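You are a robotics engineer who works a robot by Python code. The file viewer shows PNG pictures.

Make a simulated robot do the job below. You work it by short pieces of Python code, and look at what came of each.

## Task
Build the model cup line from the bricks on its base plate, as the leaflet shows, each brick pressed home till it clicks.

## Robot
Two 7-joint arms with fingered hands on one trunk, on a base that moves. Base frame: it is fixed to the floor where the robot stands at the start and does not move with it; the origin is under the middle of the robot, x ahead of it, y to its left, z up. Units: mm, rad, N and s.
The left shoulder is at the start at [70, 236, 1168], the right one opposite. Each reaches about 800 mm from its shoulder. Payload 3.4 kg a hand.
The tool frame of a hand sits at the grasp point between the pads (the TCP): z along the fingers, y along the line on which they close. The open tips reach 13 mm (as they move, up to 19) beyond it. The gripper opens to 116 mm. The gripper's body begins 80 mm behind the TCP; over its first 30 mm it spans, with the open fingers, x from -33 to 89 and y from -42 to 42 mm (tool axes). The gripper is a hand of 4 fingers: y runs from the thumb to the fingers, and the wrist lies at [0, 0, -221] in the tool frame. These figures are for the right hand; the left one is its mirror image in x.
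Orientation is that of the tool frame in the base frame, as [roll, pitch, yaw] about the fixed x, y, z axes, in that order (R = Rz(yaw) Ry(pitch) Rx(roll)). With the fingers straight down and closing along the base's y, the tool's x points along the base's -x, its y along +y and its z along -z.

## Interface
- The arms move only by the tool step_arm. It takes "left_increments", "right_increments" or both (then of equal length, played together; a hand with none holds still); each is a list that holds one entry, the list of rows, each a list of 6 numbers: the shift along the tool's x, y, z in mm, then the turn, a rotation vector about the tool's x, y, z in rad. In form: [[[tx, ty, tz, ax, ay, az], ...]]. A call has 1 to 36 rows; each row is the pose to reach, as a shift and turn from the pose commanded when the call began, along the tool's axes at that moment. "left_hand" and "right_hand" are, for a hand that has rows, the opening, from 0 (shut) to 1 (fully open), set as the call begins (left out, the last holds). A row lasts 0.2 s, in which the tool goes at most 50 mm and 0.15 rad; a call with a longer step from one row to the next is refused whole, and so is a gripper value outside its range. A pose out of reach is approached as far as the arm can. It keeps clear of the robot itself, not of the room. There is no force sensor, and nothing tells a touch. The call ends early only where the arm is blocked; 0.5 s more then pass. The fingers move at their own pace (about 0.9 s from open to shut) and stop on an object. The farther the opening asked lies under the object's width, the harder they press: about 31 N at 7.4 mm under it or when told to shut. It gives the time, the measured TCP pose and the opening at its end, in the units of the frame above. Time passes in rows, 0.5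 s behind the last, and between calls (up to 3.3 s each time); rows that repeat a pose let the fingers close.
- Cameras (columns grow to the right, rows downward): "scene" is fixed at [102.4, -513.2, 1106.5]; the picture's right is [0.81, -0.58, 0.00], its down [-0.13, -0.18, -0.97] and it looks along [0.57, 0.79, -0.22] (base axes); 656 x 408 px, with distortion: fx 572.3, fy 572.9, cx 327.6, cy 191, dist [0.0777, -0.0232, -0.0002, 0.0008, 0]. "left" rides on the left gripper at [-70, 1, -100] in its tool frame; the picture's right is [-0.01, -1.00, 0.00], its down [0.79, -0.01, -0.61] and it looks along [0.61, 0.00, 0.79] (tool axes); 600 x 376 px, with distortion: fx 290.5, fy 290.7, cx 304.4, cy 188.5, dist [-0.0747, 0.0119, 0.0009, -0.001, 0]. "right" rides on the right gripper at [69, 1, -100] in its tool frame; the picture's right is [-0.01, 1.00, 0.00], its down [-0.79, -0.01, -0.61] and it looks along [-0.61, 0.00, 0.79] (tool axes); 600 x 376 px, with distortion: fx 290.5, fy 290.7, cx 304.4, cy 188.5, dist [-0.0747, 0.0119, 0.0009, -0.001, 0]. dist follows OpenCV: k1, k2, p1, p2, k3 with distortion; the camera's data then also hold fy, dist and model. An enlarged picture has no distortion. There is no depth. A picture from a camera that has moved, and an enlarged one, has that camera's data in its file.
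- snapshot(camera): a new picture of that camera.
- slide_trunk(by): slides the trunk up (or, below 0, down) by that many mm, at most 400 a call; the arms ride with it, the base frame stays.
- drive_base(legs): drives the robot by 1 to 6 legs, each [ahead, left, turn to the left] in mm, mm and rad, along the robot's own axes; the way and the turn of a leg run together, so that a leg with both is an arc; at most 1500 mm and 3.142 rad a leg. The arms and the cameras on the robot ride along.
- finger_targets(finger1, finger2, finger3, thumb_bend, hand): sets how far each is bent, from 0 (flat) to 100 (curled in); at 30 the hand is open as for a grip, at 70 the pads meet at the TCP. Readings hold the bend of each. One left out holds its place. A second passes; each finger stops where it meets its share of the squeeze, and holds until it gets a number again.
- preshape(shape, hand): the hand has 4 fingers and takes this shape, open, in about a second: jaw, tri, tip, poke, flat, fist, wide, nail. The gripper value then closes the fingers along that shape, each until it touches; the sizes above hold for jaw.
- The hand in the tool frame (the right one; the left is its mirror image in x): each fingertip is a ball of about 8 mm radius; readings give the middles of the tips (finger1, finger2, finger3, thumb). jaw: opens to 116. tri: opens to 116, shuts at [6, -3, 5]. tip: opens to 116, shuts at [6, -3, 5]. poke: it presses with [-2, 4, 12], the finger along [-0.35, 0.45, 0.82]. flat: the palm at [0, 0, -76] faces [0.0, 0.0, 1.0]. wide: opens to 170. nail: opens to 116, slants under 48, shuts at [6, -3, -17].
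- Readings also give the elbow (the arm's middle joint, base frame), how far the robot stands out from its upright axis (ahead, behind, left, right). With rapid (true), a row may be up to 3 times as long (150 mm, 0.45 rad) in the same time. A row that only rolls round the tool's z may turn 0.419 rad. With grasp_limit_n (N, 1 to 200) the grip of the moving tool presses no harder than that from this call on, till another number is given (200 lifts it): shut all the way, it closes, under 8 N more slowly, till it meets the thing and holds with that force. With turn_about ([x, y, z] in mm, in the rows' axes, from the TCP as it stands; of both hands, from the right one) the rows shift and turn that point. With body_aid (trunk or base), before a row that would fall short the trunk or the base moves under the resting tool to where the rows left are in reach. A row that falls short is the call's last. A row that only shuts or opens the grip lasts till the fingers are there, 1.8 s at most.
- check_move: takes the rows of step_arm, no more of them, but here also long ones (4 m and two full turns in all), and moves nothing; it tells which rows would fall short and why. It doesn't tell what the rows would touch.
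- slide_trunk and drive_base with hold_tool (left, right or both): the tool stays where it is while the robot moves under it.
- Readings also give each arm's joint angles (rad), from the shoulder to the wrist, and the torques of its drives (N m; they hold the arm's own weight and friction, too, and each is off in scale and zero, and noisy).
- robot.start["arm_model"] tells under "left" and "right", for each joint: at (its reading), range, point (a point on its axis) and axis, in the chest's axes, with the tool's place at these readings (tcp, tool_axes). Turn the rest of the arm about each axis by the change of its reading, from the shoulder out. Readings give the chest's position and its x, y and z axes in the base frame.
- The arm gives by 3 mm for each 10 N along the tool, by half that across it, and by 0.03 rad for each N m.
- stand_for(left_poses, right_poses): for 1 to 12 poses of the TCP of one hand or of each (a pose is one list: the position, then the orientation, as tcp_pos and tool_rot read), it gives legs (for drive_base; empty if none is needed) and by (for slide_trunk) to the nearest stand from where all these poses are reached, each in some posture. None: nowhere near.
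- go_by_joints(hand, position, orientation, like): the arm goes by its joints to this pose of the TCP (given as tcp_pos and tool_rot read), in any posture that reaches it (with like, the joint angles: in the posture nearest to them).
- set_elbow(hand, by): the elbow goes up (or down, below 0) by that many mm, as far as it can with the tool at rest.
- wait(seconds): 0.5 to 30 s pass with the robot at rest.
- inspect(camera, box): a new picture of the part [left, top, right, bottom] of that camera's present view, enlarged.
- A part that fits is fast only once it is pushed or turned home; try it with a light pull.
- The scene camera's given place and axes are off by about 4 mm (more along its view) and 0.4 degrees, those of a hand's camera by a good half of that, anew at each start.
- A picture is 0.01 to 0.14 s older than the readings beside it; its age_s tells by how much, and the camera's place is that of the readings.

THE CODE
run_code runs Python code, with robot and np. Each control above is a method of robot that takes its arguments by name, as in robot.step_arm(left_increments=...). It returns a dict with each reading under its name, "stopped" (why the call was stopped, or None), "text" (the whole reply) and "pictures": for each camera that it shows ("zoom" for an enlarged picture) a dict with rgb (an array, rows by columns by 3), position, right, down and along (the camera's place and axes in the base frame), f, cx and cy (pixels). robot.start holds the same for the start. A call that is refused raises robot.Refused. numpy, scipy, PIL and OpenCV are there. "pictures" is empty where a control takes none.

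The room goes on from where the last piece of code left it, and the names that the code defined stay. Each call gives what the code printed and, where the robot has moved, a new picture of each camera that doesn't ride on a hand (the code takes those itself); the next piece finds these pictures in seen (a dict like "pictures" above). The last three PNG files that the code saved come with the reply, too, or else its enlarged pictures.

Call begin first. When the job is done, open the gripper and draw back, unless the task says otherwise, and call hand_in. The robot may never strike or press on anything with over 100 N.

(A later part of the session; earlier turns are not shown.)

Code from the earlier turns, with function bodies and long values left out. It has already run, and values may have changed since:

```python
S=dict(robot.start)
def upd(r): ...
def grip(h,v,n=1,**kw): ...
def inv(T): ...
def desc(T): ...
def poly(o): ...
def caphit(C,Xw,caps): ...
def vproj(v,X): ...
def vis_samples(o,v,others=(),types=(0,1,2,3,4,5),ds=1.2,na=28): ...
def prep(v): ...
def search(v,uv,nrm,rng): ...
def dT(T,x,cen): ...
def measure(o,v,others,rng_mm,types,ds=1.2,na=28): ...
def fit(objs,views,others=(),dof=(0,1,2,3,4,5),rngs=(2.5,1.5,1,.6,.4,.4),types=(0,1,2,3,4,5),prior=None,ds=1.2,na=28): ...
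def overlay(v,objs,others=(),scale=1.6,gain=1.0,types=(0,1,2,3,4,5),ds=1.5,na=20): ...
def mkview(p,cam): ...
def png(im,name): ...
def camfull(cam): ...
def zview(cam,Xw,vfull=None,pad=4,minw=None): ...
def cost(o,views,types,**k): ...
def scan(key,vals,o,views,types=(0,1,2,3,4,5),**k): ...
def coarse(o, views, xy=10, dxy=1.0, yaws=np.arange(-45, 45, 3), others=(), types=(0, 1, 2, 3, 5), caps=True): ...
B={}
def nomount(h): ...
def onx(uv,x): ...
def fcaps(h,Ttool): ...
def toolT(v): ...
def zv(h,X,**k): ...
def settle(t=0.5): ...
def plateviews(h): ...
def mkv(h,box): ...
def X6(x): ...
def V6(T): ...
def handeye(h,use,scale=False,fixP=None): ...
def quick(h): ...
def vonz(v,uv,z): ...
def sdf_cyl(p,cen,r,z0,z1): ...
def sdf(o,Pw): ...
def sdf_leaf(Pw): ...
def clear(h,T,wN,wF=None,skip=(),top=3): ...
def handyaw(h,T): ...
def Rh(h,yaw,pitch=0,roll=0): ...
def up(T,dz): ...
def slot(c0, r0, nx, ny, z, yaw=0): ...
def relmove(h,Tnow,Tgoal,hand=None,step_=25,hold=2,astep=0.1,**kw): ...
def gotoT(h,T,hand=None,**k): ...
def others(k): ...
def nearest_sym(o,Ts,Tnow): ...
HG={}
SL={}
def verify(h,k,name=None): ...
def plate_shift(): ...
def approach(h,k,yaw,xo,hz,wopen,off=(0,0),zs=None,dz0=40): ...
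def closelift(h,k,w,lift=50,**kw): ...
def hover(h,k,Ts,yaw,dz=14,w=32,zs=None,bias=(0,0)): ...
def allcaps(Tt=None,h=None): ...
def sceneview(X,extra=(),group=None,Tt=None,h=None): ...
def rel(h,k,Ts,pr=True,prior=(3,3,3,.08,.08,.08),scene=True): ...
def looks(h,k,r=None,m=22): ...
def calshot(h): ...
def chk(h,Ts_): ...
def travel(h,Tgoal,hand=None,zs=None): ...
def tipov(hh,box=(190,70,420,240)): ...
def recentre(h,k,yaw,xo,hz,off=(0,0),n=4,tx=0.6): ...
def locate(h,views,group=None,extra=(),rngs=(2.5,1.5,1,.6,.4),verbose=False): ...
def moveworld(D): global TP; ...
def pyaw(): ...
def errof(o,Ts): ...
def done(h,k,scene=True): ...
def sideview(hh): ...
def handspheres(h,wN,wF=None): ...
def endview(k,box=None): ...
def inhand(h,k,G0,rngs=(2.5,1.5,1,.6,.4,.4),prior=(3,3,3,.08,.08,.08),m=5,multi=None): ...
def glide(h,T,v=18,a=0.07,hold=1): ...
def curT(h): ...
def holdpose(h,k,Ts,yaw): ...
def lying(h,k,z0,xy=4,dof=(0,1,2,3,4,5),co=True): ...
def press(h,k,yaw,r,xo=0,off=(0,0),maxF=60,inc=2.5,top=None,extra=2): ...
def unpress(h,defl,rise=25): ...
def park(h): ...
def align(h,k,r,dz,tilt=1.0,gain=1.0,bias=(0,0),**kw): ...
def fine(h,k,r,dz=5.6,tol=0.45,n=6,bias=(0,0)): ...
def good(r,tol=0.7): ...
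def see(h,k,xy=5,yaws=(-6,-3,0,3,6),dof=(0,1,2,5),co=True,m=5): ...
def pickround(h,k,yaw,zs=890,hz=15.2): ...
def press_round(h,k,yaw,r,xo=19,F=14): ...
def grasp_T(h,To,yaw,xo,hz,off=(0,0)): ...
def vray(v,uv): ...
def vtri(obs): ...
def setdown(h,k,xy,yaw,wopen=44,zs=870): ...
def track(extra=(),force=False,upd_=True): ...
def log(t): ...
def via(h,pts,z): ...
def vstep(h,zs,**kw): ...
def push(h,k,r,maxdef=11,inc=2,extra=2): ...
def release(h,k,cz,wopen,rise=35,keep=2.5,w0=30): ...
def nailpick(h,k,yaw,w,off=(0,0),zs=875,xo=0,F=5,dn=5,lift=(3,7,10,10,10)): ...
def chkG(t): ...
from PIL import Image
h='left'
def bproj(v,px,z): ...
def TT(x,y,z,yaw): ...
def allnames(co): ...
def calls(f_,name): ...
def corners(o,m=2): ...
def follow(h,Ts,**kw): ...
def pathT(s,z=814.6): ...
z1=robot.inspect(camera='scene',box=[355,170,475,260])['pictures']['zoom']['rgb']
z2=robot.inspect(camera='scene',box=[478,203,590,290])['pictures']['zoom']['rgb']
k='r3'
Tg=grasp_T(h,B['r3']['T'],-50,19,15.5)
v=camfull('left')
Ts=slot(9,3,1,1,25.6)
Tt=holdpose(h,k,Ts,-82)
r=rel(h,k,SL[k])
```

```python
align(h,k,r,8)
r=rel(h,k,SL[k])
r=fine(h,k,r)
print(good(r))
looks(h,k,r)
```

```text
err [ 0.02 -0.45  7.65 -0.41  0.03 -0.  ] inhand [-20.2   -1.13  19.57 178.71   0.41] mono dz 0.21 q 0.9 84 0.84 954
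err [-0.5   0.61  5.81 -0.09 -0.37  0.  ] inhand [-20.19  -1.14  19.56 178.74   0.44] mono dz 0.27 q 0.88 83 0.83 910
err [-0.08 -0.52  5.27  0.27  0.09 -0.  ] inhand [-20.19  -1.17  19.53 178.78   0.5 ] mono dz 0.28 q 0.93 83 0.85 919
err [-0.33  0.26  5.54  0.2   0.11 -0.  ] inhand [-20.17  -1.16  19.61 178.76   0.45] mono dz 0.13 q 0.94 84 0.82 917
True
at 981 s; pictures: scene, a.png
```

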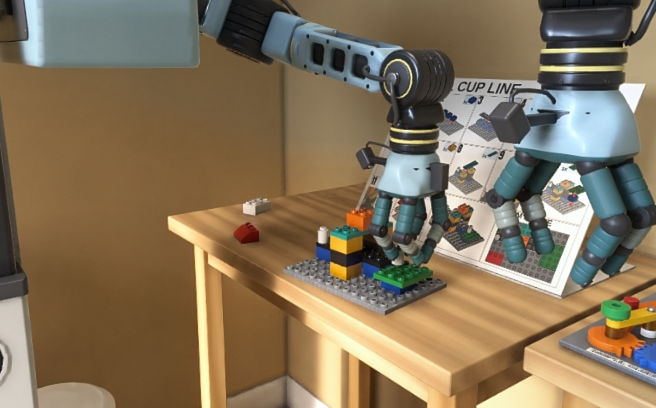

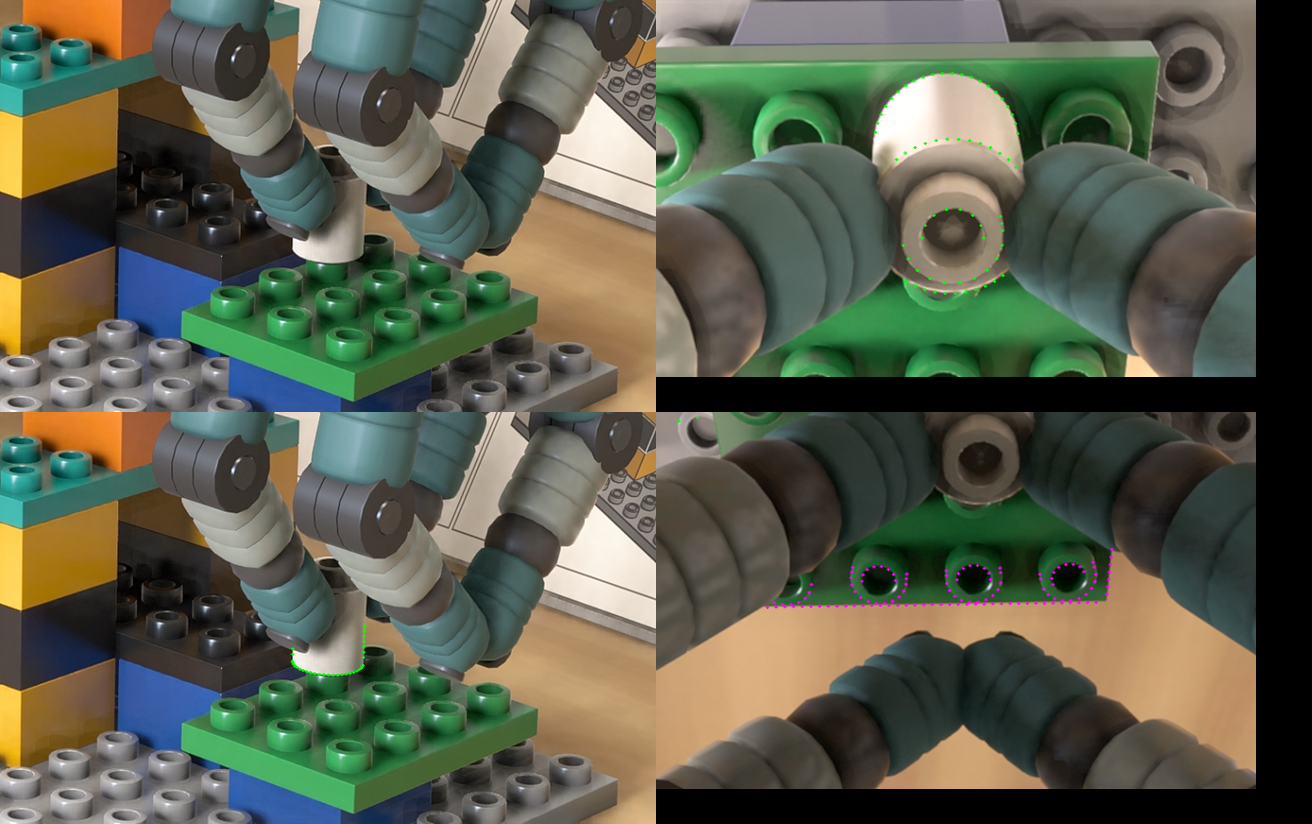

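```python
r,cz,home=push(h,k,r,maxdef=5,inc=1.5,extra=1.5)
print(cz,home)
looks(h,k,r)
```

```text
cmd 4.0 err [-0.    0.67  4.35 -0.15  0.26  0.  ] inhand [-20.25  -1.1   19.44 178.59   0.4 ] mono dz 0.34 q 0.96 83 0.8 906
cmd 2.5 err [-0.06 -0.08  3.32  0.47 -0.17 -0.  ] inhand [-20.07  -1.3   19.41 178.94   0.73] mono dz 0.18 q 0.92 82 0.84 912
cmd 1.0 err [-0.07 -0.06  3.07 -0.01 -0.42  0.  ] inhand [-19.99  -1.12  19.23 178.47   1.04] mono dz 0.28 q 0.92 80 0.83 912
cmd -0.5 err [-0.08 -0.08  1.93  0.18  1.02  0.  ] inhand [-20.42  -1.18  19.13 178.66  -0.36] mono dz 0.31 q 0.92 77 0.83 912
cmd -2.0 err [-0.14 -0.08  0.7   0.12  1.99  0.  ] inhand [-20.74  -1.16  19.01 178.58  -1.23] mono dz 0.26 q 0.93 77 0.81 903
cmd -3.5 err [ 0.1  -0.05 -0.4   0.21 -0.35  0.  ] inhand [-19.85  -1.23  19.32 178.64   1.09] mono dz -0.24 q 0.9 64 0.83 913
-4.957683417000908 True
at 985 s; pictures: scene, a.png
```

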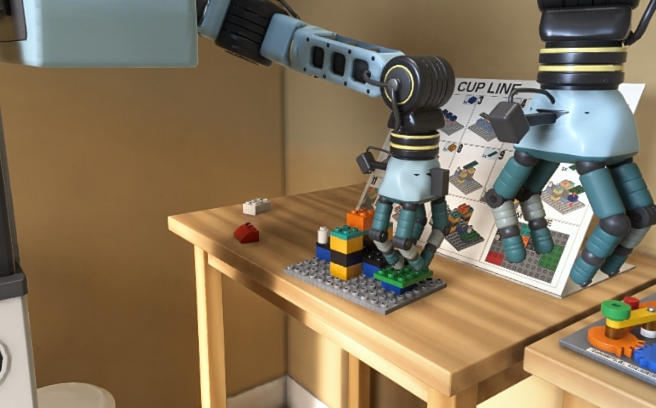

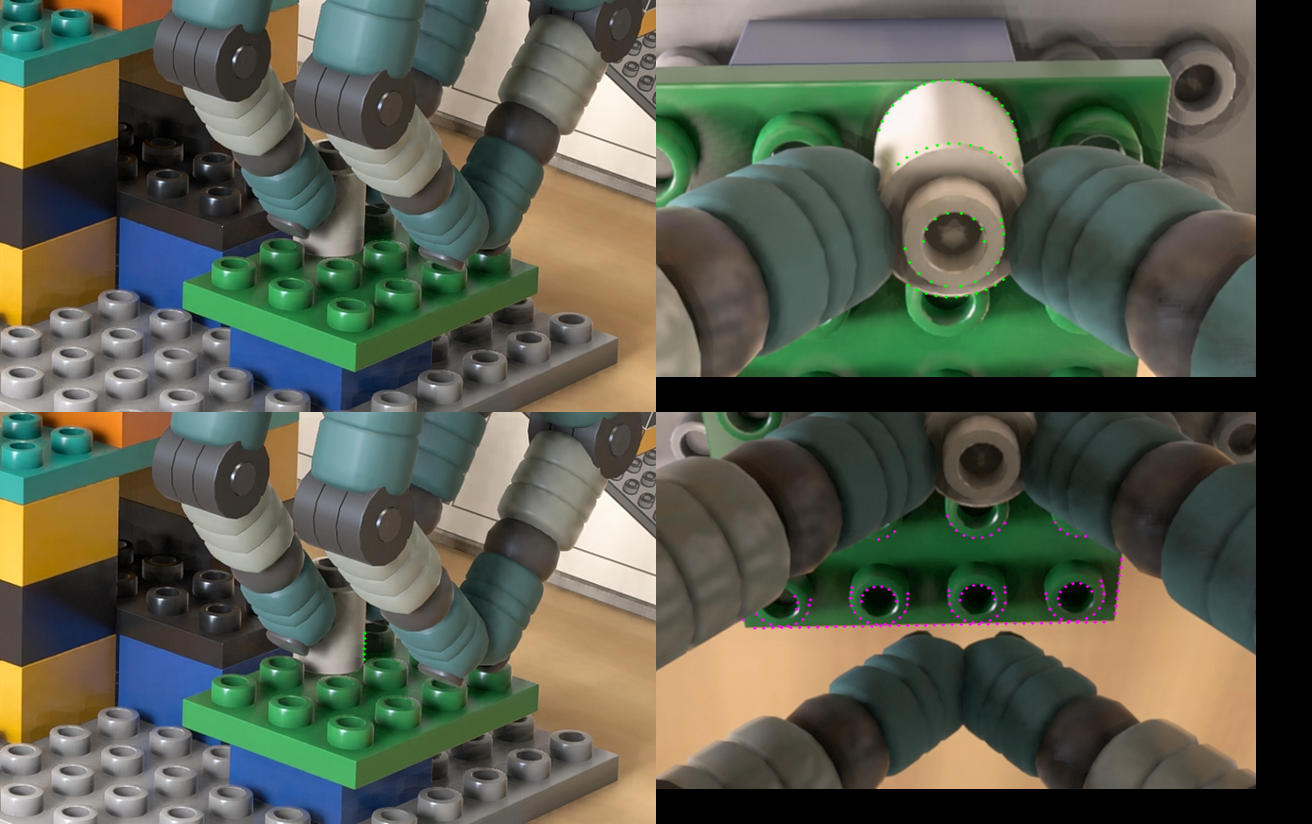

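```python
release(h,k,cz,26,keep=1.0,w0=16)
print(desc(curT(h)),S['left_gripper_width'])
done(h,k)
print(verify('scene','green') is None)
```

```text
[ 592.6    -9.1   887.7  -178.93    0.86  -82.39] 26.4
plate moved [0.09 0.14 0.06] 0.85 now [574.28  67.28 -81.7 ]
verify left r3 [ 0.03 -0.08  0.1   0.24 -0.06 -0.  ] 0.9 92
verify scene r3 [ 0.27 -0.42  0.   -1.26 -0.81 -0.  ] 0.89 83
verify scene green [-0.01 -0.02 -0.06 -0.16  0.13 -0.  ] 0.88 494
False
at 989 s; pictures: scene, b.png
```

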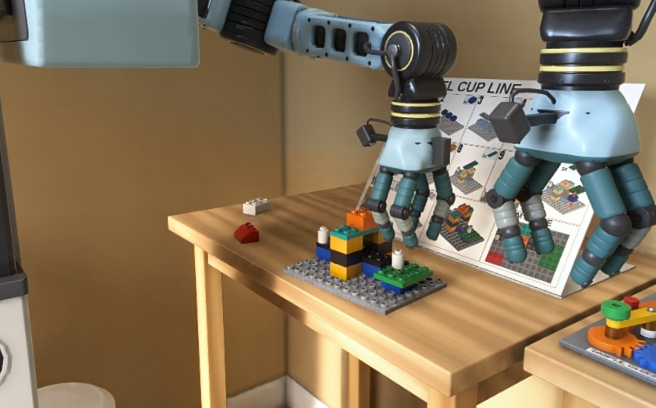

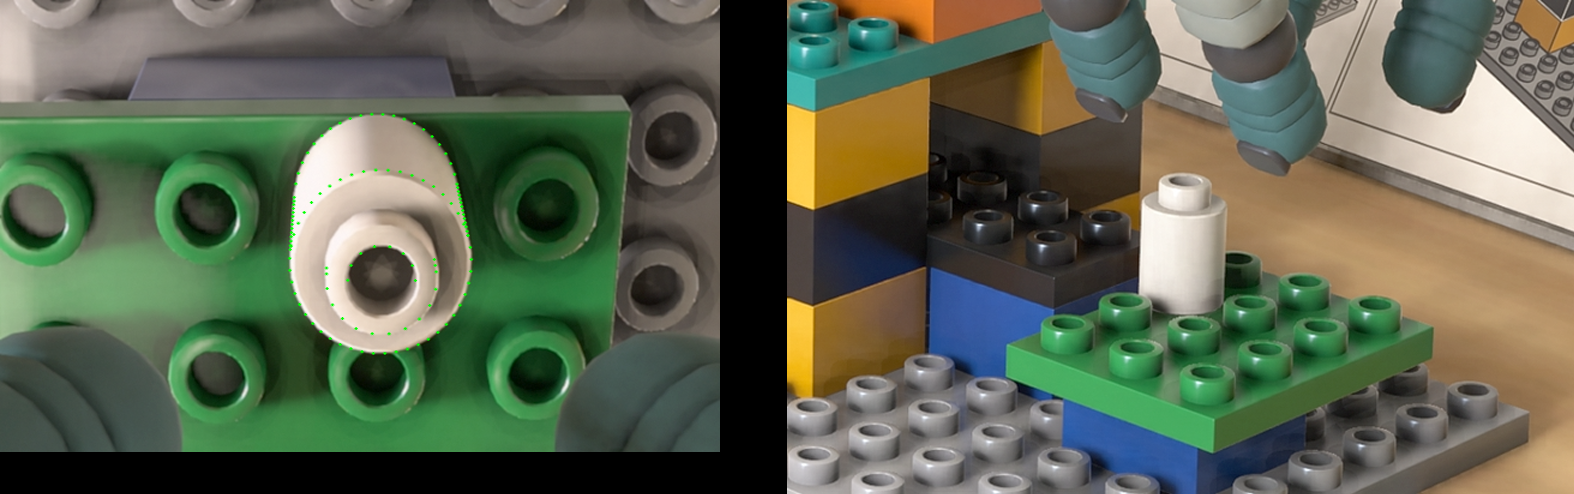

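```python
T0=curT(h); glide(h,TT(T0[0,3],T0[1,3],945,-82),v=25)
Ts=slot(0,6,3,2,0); print(desc(Ts))
for hz in(12,14):
  for xo in(19,21):
    Tg=grasp_T(h,Ts,-172,xo,hz)
    print(hz,xo,desc(Tg),clear(h,Tg,42,0),clear(h,Tg,54,54))
Tg=grasp_T(h,Ts,-172,19,13)
print('vert',[ (dz_,clear(h,up(Tg,dz_),54,54,top=1)) for dz_ in(10,20,30,40,50,60,70)])
Tr=slot(0,6,3,2,19.2); Tg2=grasp_T(h,Tr,-172,19,10); print(clear(h,Tg2,42,0),clear(h,Tg2,54,54))
Tw=grasp_T(h,B['white']['T'],-69.9,19,13); print(desc(Tw),clear(h,Tw,60,60,skip=('white',)))
print(chk(h,[TT(590,260,945,-82),up(Tw,60),Tw,up(Tw,60),TT(540,300,900,-150),up(Tg,100),up(Tg,14),Tg]))
```

```text
[516.39 131.59 806.8    0.     0.   -81.7 ]
12 19 [ 497.59  128.85  823.4  -180.      0.   -171.7 ] [('base', 0.5), ('teal', 3.2), ('yelA', 3.2)] [('base', 0.5), ('yelA', 3.2), ('teal', 3.2)]
12 21 [ 495.61  128.56  823.4  -180.      0.   -171.7 ] [('base', -0.1), ('yelA', 5.2), ('teal', 5.2)] [('base', -0.1), ('yelA', 5.2), ('teal', 5.2)]
14 19 [ 497.59  128.85  825.4  -180.      0.   -171.7 ] [('base', 2.3), ('teal', 3.2), ('yelA', 3.2)] [('base', 2.3), ('yelA', 3.2), ('teal', 3.2)]
14 21 [ 495.61  128.56  825.4  -180.      0.   -171.7 ] [('base', 1.8), ('yelA', 5.2), ('teal', 5.2)] [('base', 1.8), ('yelA', 5.2), ('teal', 5.2)]
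vert [(10, [('teal', 3.2)]), (20, [('teal', 5.1)]), (30, [('teal', 6.1)]), (40, [('teal', 7.1)]), (50, [('teal', 8.5)]), (60, [('teal', 11.2)]), (70, [('teal', 17.4)])]
[('teal', 4.6), ('yelA', 5.5), ('blkB', 8.0)] [('teal', 4.6), ('yelA', 5.5), ('blkB', 7.4)]
[633.86 449.75 818.   180.     0.   -69.9 ] [('table', 4.8), ('red', 77.4), ('leaf', 148.3)]
every row is in reach
at 990 s; pictures: scene
```

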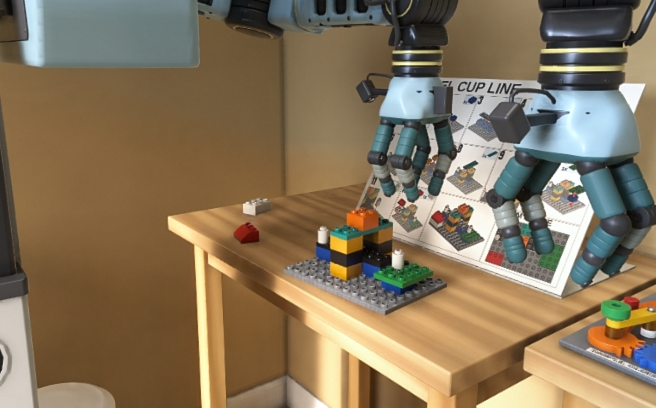

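```python
k='white'
glide(h,TT(590,260,945,-82),v=30)
r=approach(h,k,-69.9,19.5,14.3,60,zs=890)
print(desc(inv(curT(h))@B[k]['T']))
v=camfull('left')
Image.fromarray(v['im']).resize((1200,752)).save('b.png')
```

```text
yaw -70 clear [('table', 6.1), ('red', 77.6), ('leaf', 147.9)]
seen [627.09 465.55 800.59   0.     0.    20.12] 0.89 306
 grasp err [ 0.81 -0.84  0.64 -0.15 -0.24 -0.36] 0.92
 grasp err [-0.71  0.43  0.53 -0.1  -0.19  0.18] 0.91
 grasp err [ 0.5  -0.07  0.16  0.19  0.26  0.18] 0.9
[-19.87  -0.83  18.4  179.66   0.38 -89.68]
at 1000 s; pictures: scene, b.png
```

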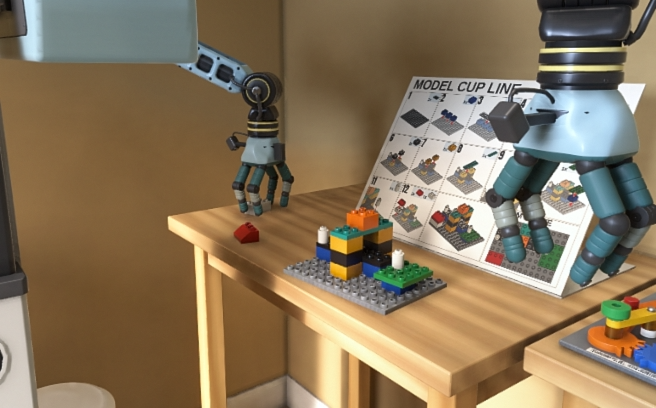

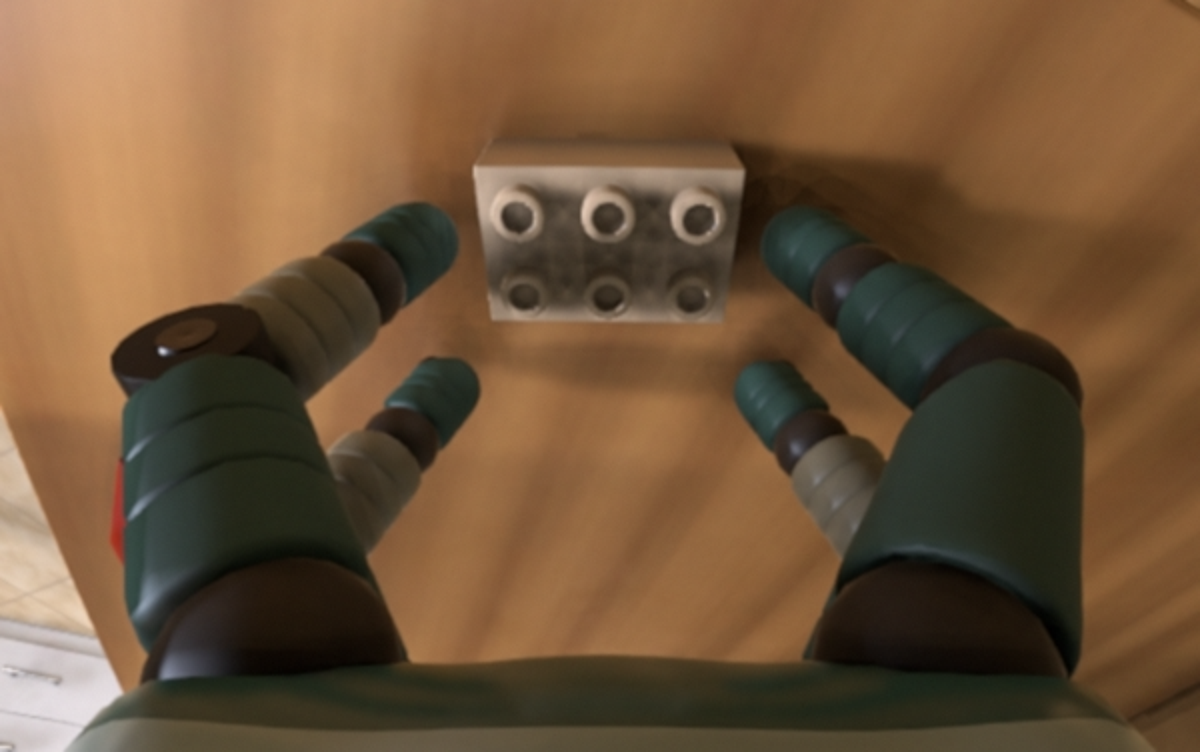

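```python
vstep(h,[1,1])
G0=inv(curT(h))@B[k]['T']
r=grip(h,0,n=5); print(S['left_gripper_width'],S['left_fingertips'])
vstep(h,[3,8,15,25,40,50])
best=None
for dy in(0,1.5,3,-1.5):
    G1=G0.copy(); G1[1,3]+=dy
    o_=inhand(h,k,G1,rngs=(1.5,1,0.6,0.4,0.4),multi=False); print(dy,desc(o_[0]),o_[2]['inl'],o_[2]['n'])
    if best is None or o_[2]['inl']>best[2]['inl']: best=o_
o_=best; HG[k]=o_[0]
png(overlay(o_[1],[dict(B[k],T=toolT(o_[1])@o_[0])]),'a.png')
```

```text
30.4 [[-19.2, 31.4, 5.2], [18.8, 8.7, 4.6], [19.2, -9.7, 5.2], [-18.8, -31.7, 4.6]]
0 [-19.02  -2.07  19.17 179.72   2.06 -90.01] 0.76 275
1.5 [-18.99   0.34  19.32 179.71   1.71 -89.86] 0.83 330
3 [-19.01   0.33  19.26 179.66   2.16 -90.03] 0.9 352
-1.5 [-19.04  -3.81  19.09 179.75   1.82 -89.91] 0.76 242
at 1005 s; pictures: scene, a.png
```

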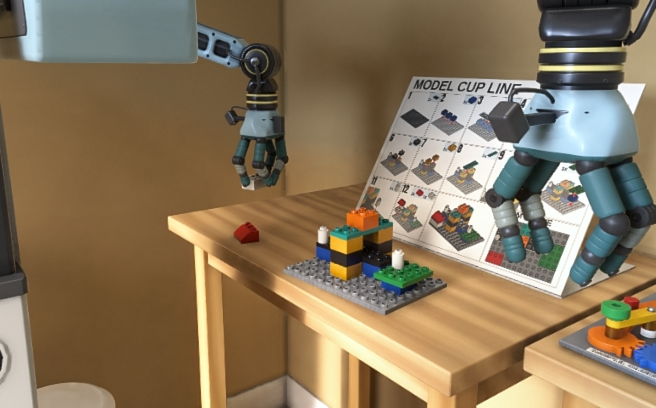

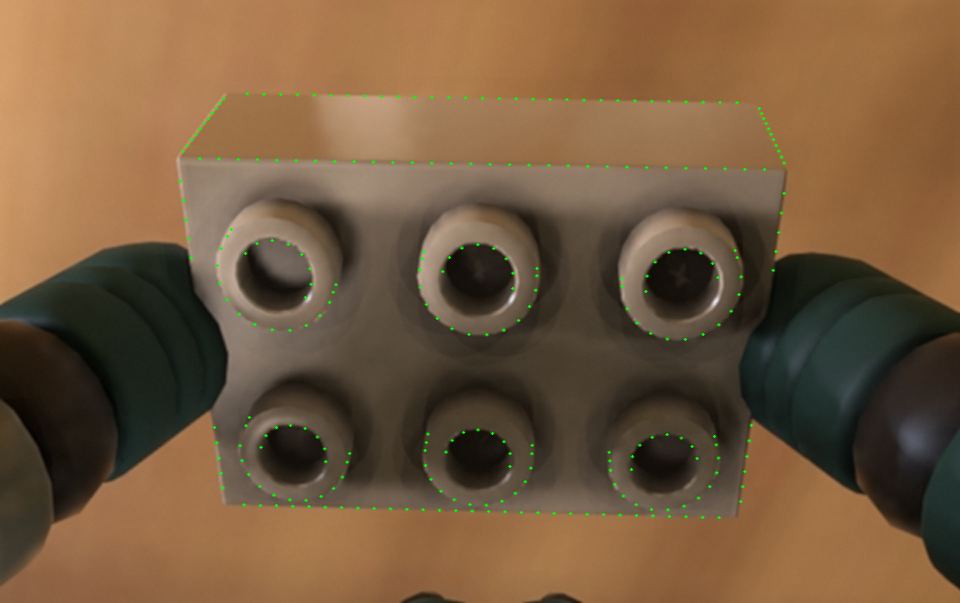

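```python
track()
Ts=slot(0,6,3,2,0)
Tt=holdpose(h,k,Ts,-172); print(desc(Tt),desc(SL[k]))
print(clear(h,Tt,46,0), clear(h,Tt,54,54))
fr=-Ts[:3,1]; print('front dir',fr)
def sh(T,d): T=T.copy(); T[:3,3]+=d; return T
for dz_ in(14,40,70,100): print(dz_,clear(h,sh(up(Tt,dz_),fr*10),46,0,top=2))
print(chk(h,[TT(540,300,920,-150),sh(up(Tt,100),fr*10),sh(up(Tt,14),fr*10),Tt]))
```

```text
plate moved [-0.02  0.03  0.01] 0.86 now [574.3   67.3  -81.68]
[ 497.63  127.8   825.92  177.84    0.34 -171.72] [516.4  131.6  806.8    0.     0.   -81.68]
[('base', 1.6), ('yelA', 3.6), ('teal', 3.6)] [('base', 1.8), ('yelA', 3.6), ('teal', 3.6)]
front dir [-0.99 -0.14 -0.  ]
14 [('teal', 13.9), ('base', 15.1)]
40 [('teal', 17.3), ('yelA', 18.1)]
70 [('teal', 25.7), ('yelA', 29.7)]
100 [('teal', 47.9), ('yelA', 53.2)]
every row is in reach
at 1005 s; pictures: scene, 4057_zoom.png
```

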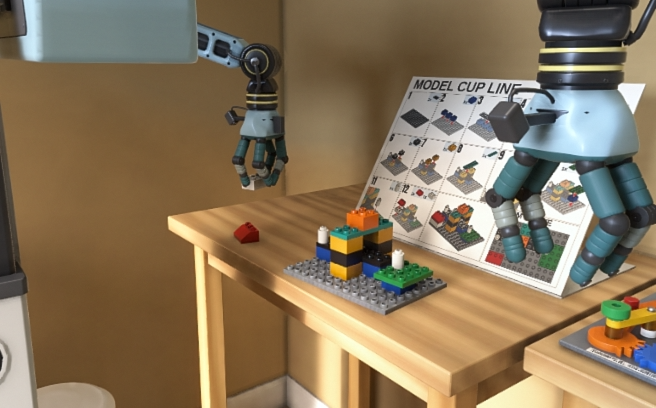

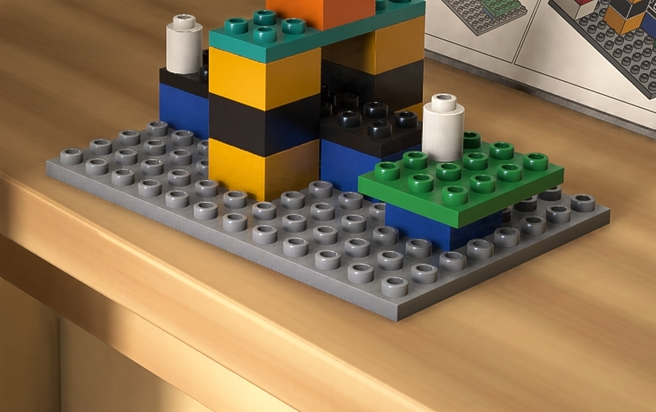

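```python
glide(h,TT(550,320,915,-150),v=22,a=0.1)
glide(h,sh(up(Tt,95),fr*10),v=20,a=0.08)
glide(h,sh(up(Tt,16),fr*8),v=12)
r=rel(h,k,SL[k])
looks(h,k,r)
```

```text
err [-0.59 -9.63 17.6  -0.25  1.48  0.13] inhand [-19.16   0.16  19.09 179.66   0.79] mono dz -0.05 q 0.91 508 0.86 503
at 1016 s; pictures: scene, a.png
```

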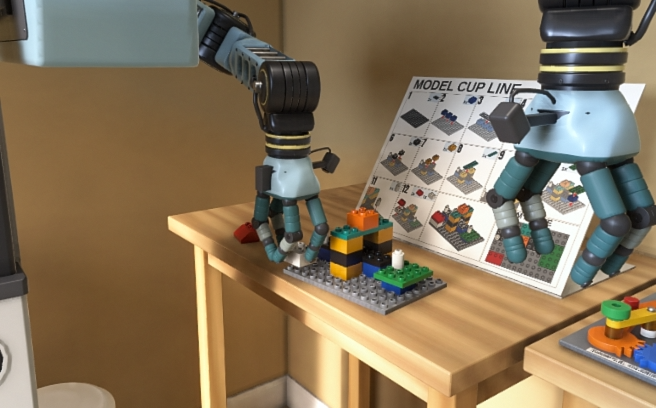

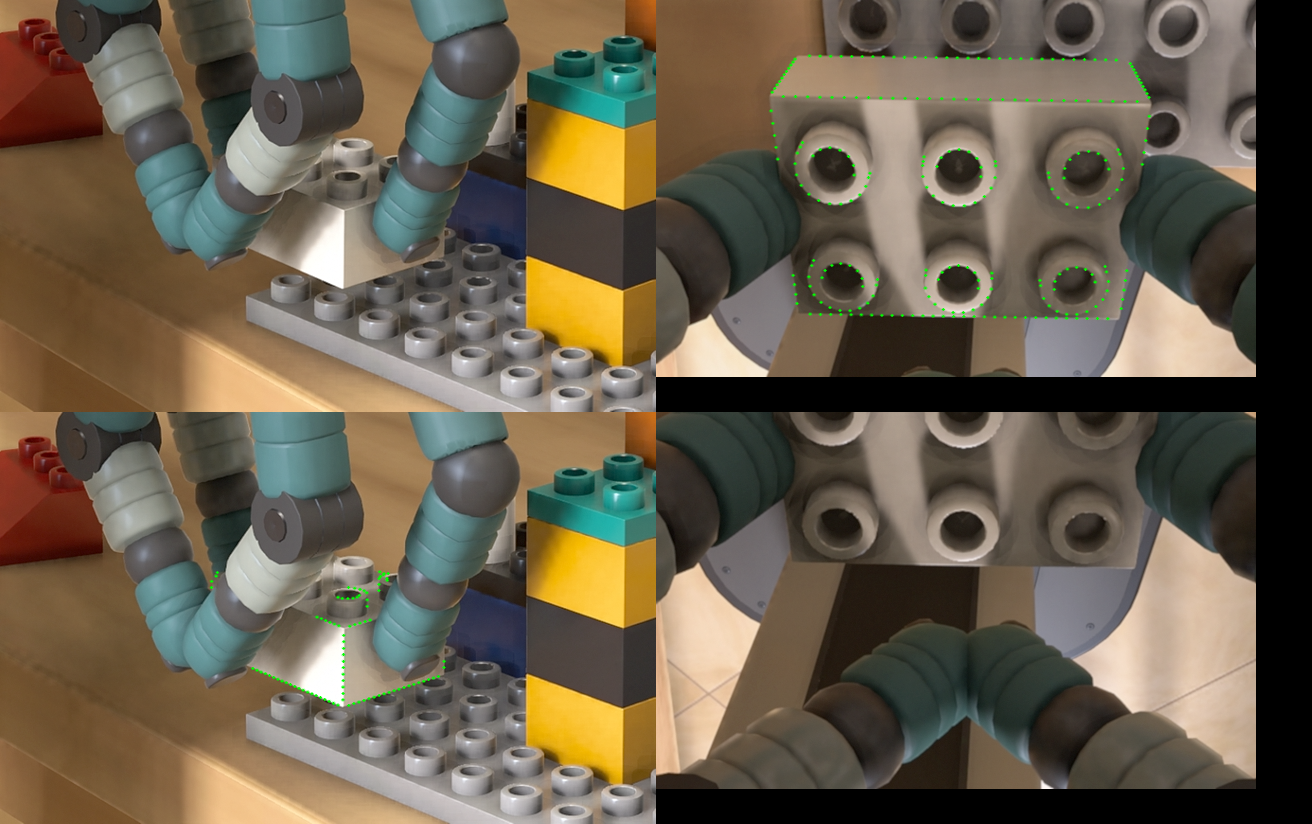

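```python
align(h,k,r,10,bias=(0,-2.5))
r=rel(h,k,SL[k])
align(h,k,r,7.5,bias=(0,-0.5))
r=rel(h,k,SL[k])
r=fine(h,k,r)
print(good(r))
looks(h,k,r)
```

```text
err [-0.04 -2.61  8.81 -0.01  0.02 -0.43] inhand [-19.16   0.18  18.97 179.62   0.8 ] mono dz 0.09 q 0.86 515 0.85 342
err [-0.07  0.12  7.22  0.1  -0.03  0.02] inhand [-19.14   0.16  19.08 179.72   0.87] mono dz -0.01 q 0.89 511 0.81 354
err [0.22 2.49 5.79 0.18 0.02 0.05] inhand [-19.15   0.18  19.04 179.73   0.83] mono dz 0.09 q 0.83 471 0.79 277
err [-0.29 -2.56  5.77  0.15 -0.1   0.03] inhand [-19.14   0.17  19.11 179.79   0.84] mono dz -0.03 q 0.92 513 0.81 325
err [ 0.11 -1.18  5.3   0.12  1.09  0.02] inhand [-19.13  -0.05  19.48 179.88  -0.32] mono dz -0.08 q 0.93 517 0.82 334
err [-0.37 -0.03  5.1  -0.07  0.63  0.09] inhand [-19.13  -0.07  19.59 179.92  -0.68] mono dz -0.11 q 0.94 522 0.8 356
True
at 1020 s; pictures: scene, a.png
```

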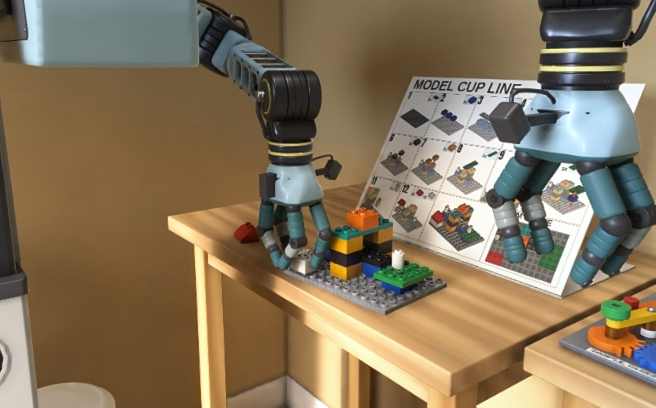

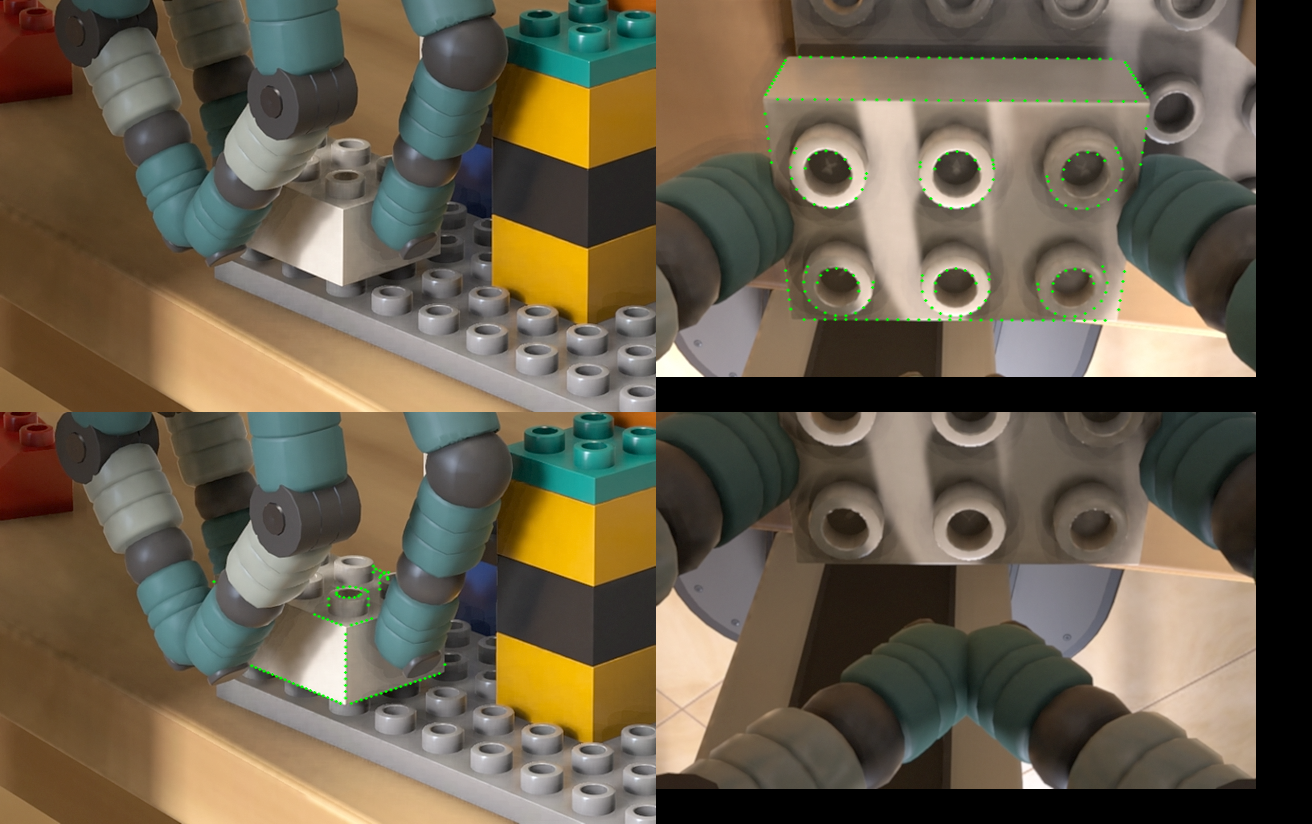

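```python
r,cz,home=push(h,k,r,maxdef=11,inc=2,extra=2)
print(cz,home)
looks(h,k,r)
```

```text
cmd 3.1 err [ 0.02  0.13  3.97 -0.06  0.56  0.11] inhand [-19.21  -0.09  19.43 179.94  -0.61] mono dz 0.04 q 0.91 522 0.83 357
cmd 1.1 err [ 0.19 -1.62  4.06 -0.38  0.72  0.3 ] inhand [ -19.54   -0.15   18.98 -179.21   -0.55] mono dz 0.11 q 0.81 503 0.7 297
cmd -0.9 err [-0.    0.13  3.14  0.34  0.39  0.07] inhand [ -19.26   -0.25   18.79 -179.87   -0.58] mono dz -0.01 q 0.94 519 0.83 363
cmd -2.9 err [-0.01  0.09  2.93 -0.16  0.51 -0.01] inhand [-19.03  -0.22  18.47 179.52  -0.67] mono dz 0.03 q 0.93 517 0.83 358
cmd -4.9 err [-0.05  0.12  2.63  0.73  0.67  0.01] inhand [ -19.28   -0.17   18.34 -179.69   -0.93] mono dz -0.09 q 0.93 511 0.84 351
cmd -6.9 err [-0.05  0.07  0.35  0.42  0.72 -0.06] inhand [-19.21  -0.23  18.14 179.98  -0.89] mono dz 0.07 q 0.89 494 0.86 347
cmd -8.9 err [-0.02  0.03  0.11 -0.    0.44 -0.03] inhand [-19.1   -0.33  17.89 179.46  -0.62] mono dz 0.13 q 0.91 482 0.86 345
-10.897852709422295 True
at 1024 s; pictures: scene, a.png
```

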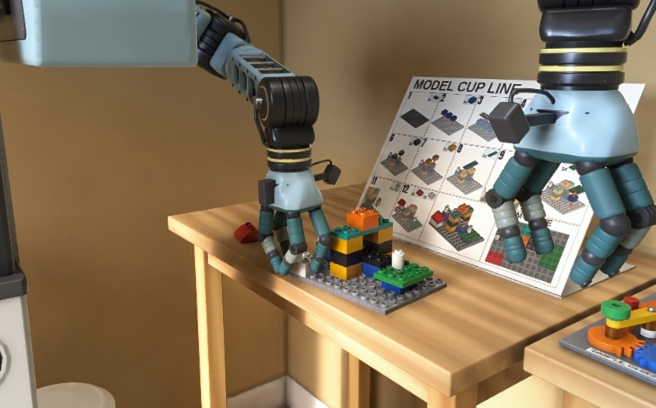

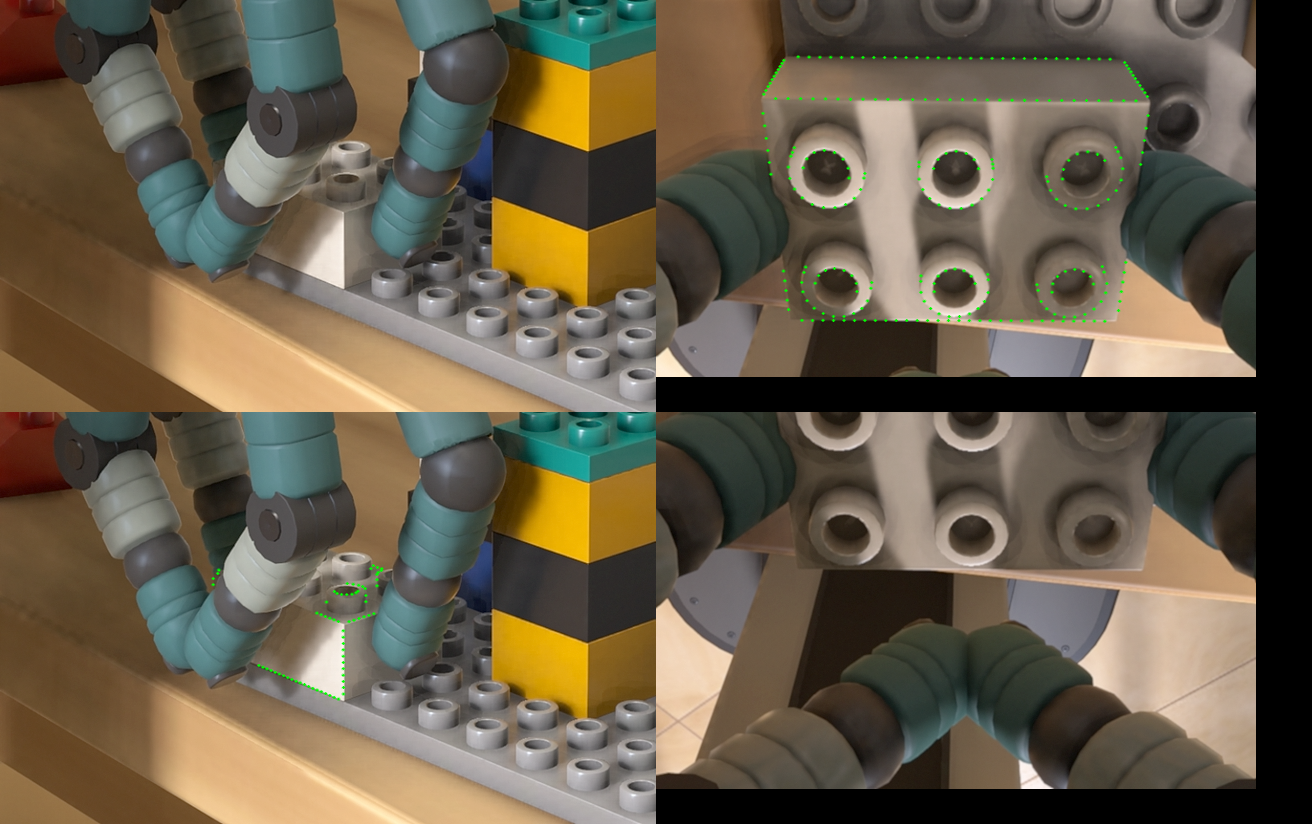

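```python
release(h,k,cz+0.8,56,rise=8,w0=46)
T0=curT(h); glide(h,sh(up(T0,35),fr*10),v=8)
print(desc(curT(h)),S['left_gripper_width'])
done(h,k)
```

```text
[ 487.8   126.7   867.9   179.97    0.   -171.66] 55.9
plate moved [-0.43 -0.3  -0.15] 0.85 now [573.95  67.68 -81.83]
verify left white [ 0.09  0.13  0.12  0.46  0.14 -0.04] 0.98 382
verify scene white [ 0.05 -0.04 -0.21 -0.13 -0.14  0.  ] 0.94 308
at 1030 s; pictures: scene, b.png
```

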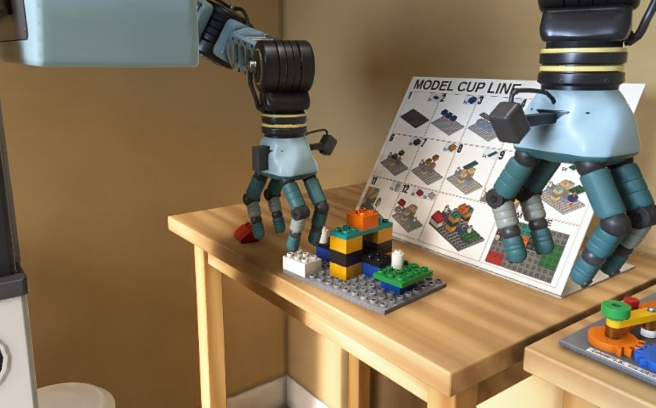

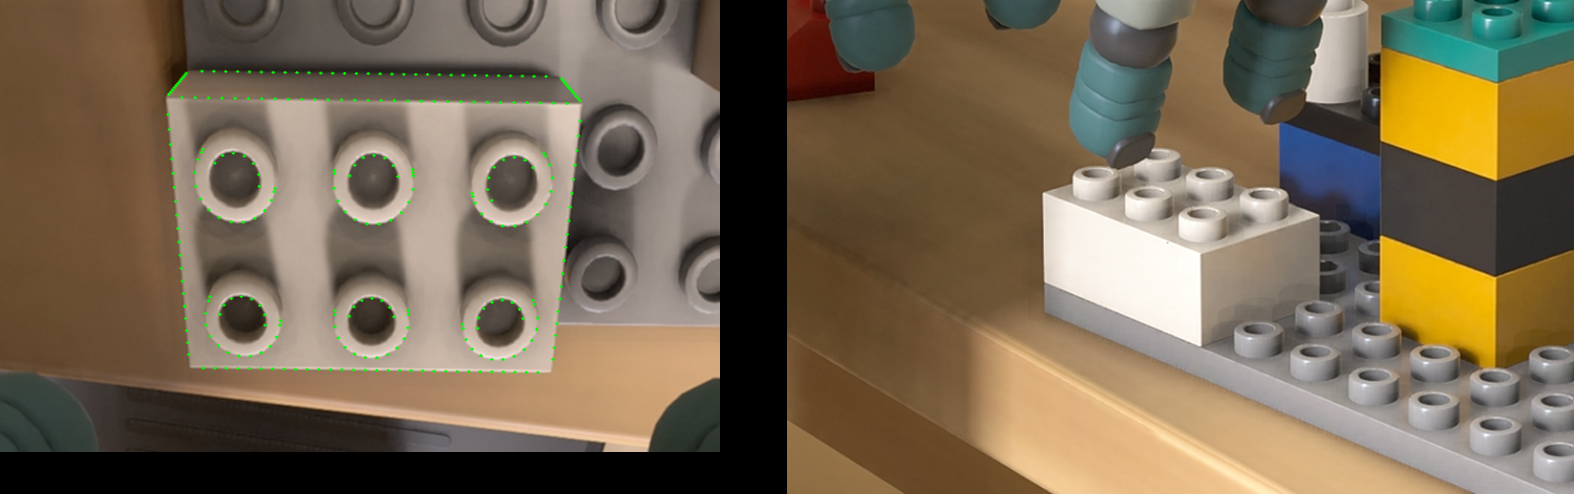

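```python
k='red'
T0=curT(h); glide(h,sh(up(T0,40),fr*0),v=15)
Tg=grasp_T(h,B[k]['T'],-191.75,19,11.5); print(desc(Tg),chk(h,[up(Tg,70),Tg]))
r=approach(h,k,-191.75,19,11.5,60,zs=905)
print(desc(inv(curT(h))@B[k]['T']),desc(B[k]['T']))
v=camfull('left')
Image.fromarray(v['im']).resize((1200,752)).save('b.png')
```

```text
[ 508.73  327.52  816.5  -180.      0.    168.25] every row is in reach
yaw 168 clear [('table', 3.3), ('white', 105.9), ('r2', 107.6)]
seen [ 526.65  322.4   800.59    0.      0.   -101.89] 0.77 244
 grasp err [ 0.5   1.16  0.8   0.17  0.14 -0.05] 0.77
 grasp err [-0.01 -0.38 -0.87  0.09  0.21 -0.12] 0.79
 grasp err [ 0.08  0.59  1.07 -0.33 -0.1  -0.02] 0.77
 grasp err [ 0.25 -0.5  -0.29  0.17  0.04 -0.09] 0.76
[-16.84  -1.46  14.67 179.94   0.38 -89.96] [ 526.61  322.07  800.74    0.      0.   -101.99]
at 1039 s; pictures: scene, b.png
```

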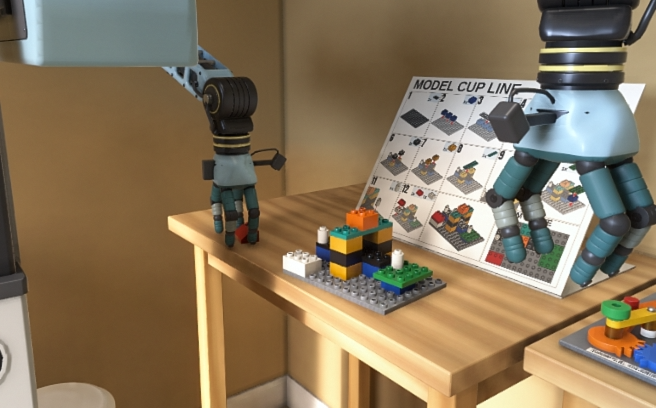

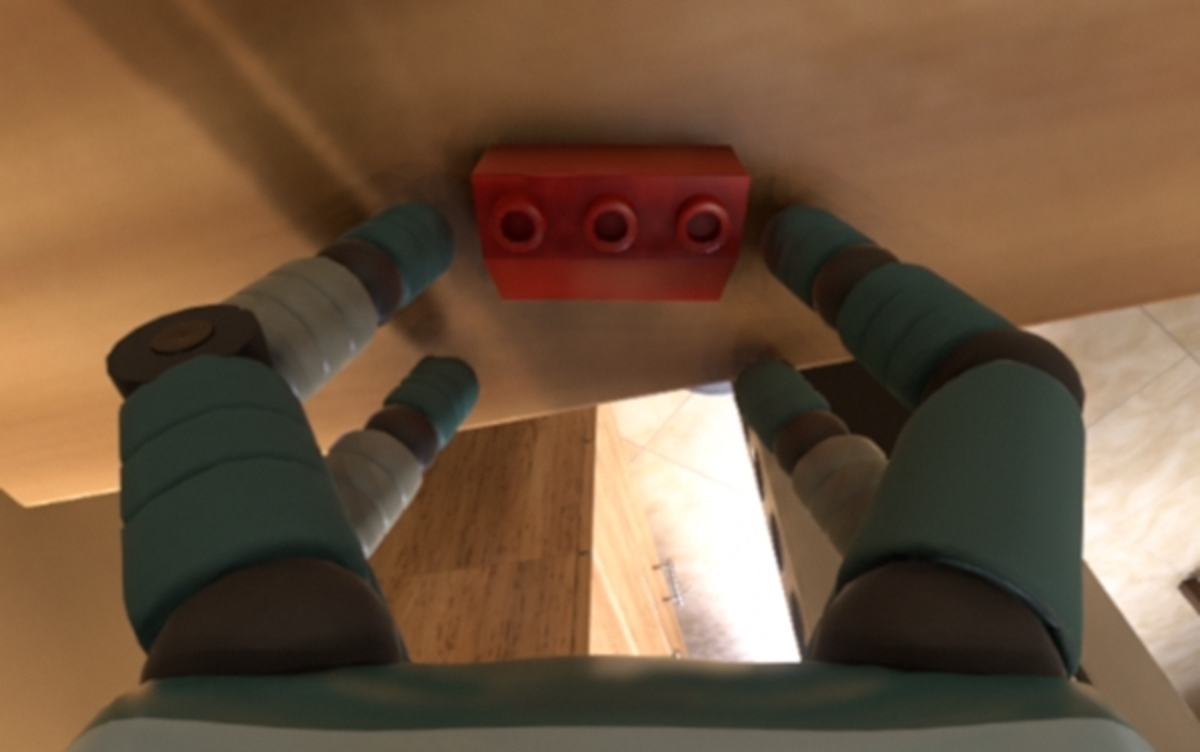

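```python
v_,f=see(h,k); G0=inv(toolT(v_))@B[k]['T']; print(desc(G0),f['inl'],f['n']); print(desc(toolT(v_)),desc(curT(h)))
png(overlay(v_,[B[k]]),'a.png')
a=zv('scene',corners(B[k],20)); png(a['im'],'c.png')
```

```text
[-18.72  -0.51  15.83 179.96   0.17 -90.06] 0.79 247
[508.37 326.46 816.55 179.83   0.04 167.92] [510.4  326.9  815.4  179.62   0.06 168.05]
at 1039 s; pictures: a.png, c.png
```

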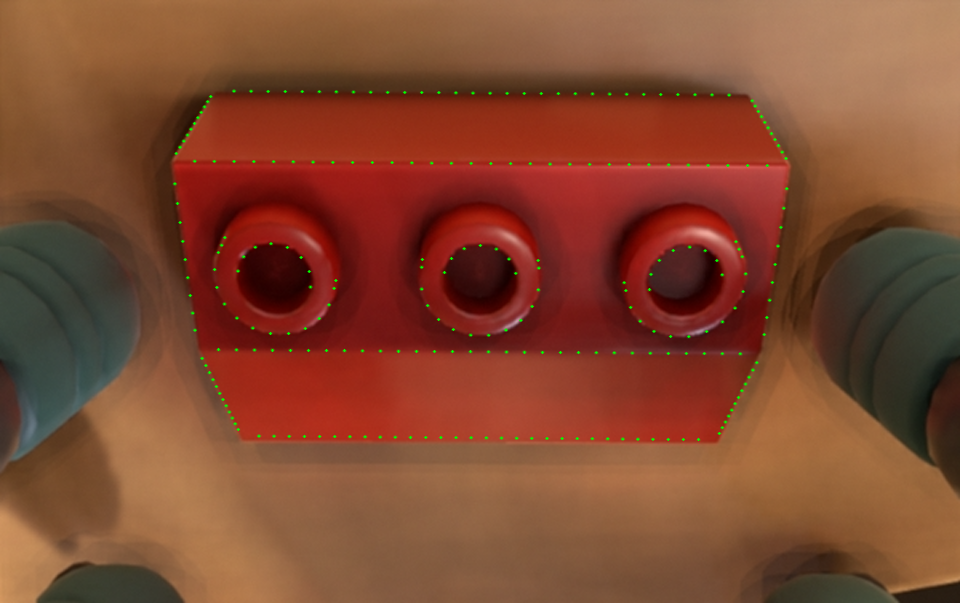

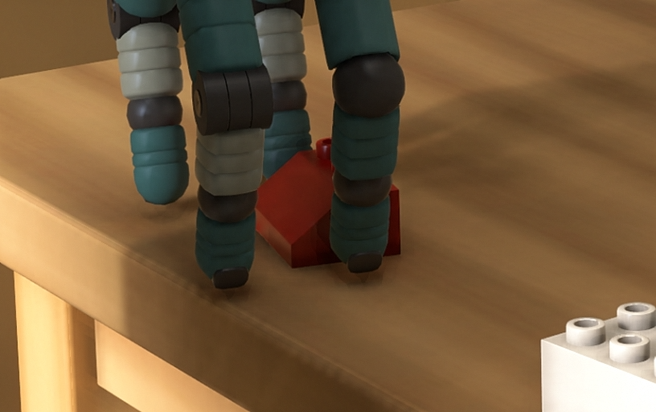

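```python
r=grip(h,0,n=5); print(S['left_gripper_width'],S['left_fingertips'])
vstep(h,[3,8,15,22])
def bestfit(k,G0,dys=(0,1.5,3,-1.5),dxs=(0,)):
    best=None
    for dy in dys:
      for dx in dxs:
        G1=G0.copy(); G1[1,3]+=dy; G1[0,3]+=dx
        o_=inhand(h,k,G1,rngs=(1.5,1,0.6,0.4,0.4),multi=False); print(dy,dx,desc(o_[0]),o_[2]['inl'],o_[2]['n'])
        if best is None or o_[2]['inl']*o_[2]['n']>best[2]['inl']*best[2]['n']: best=o_
    return best
o_=bestfit(k,G0); HG[k]=o_[0]
png(overlay(o_[1],[dict(B[k],T=toolT(o_[1])@o_[0])]),'a.png')
a=zv('scene',corners(dict(B[k],T=toolT(o_[1])@o_[0]),20)); png(a['im'],'c.png')
```

```text
31.2 [[-19.1, 32.1, 4.4], [18.8, 6.5, 4.7], [19.4, -11.2, 4.2], [-19.3, -30.7, 5.3]]
0 0 [-19.04  -1.02  14.06 179.29   1.57 -90.25] 0.83 253
1.5 0 [-18.5    1.26  15.07 178.8    1.18 -90.11] 0.82 298
3 0 [-18.51   1.26  15.06 178.82   1.16 -90.1 ] 0.82 299
-1.5 0 [-19.07  -1.81  13.98 179.32   0.79 -89.93] 0.81 228
at 1042 s; pictures: scene, a.png, c.png
```

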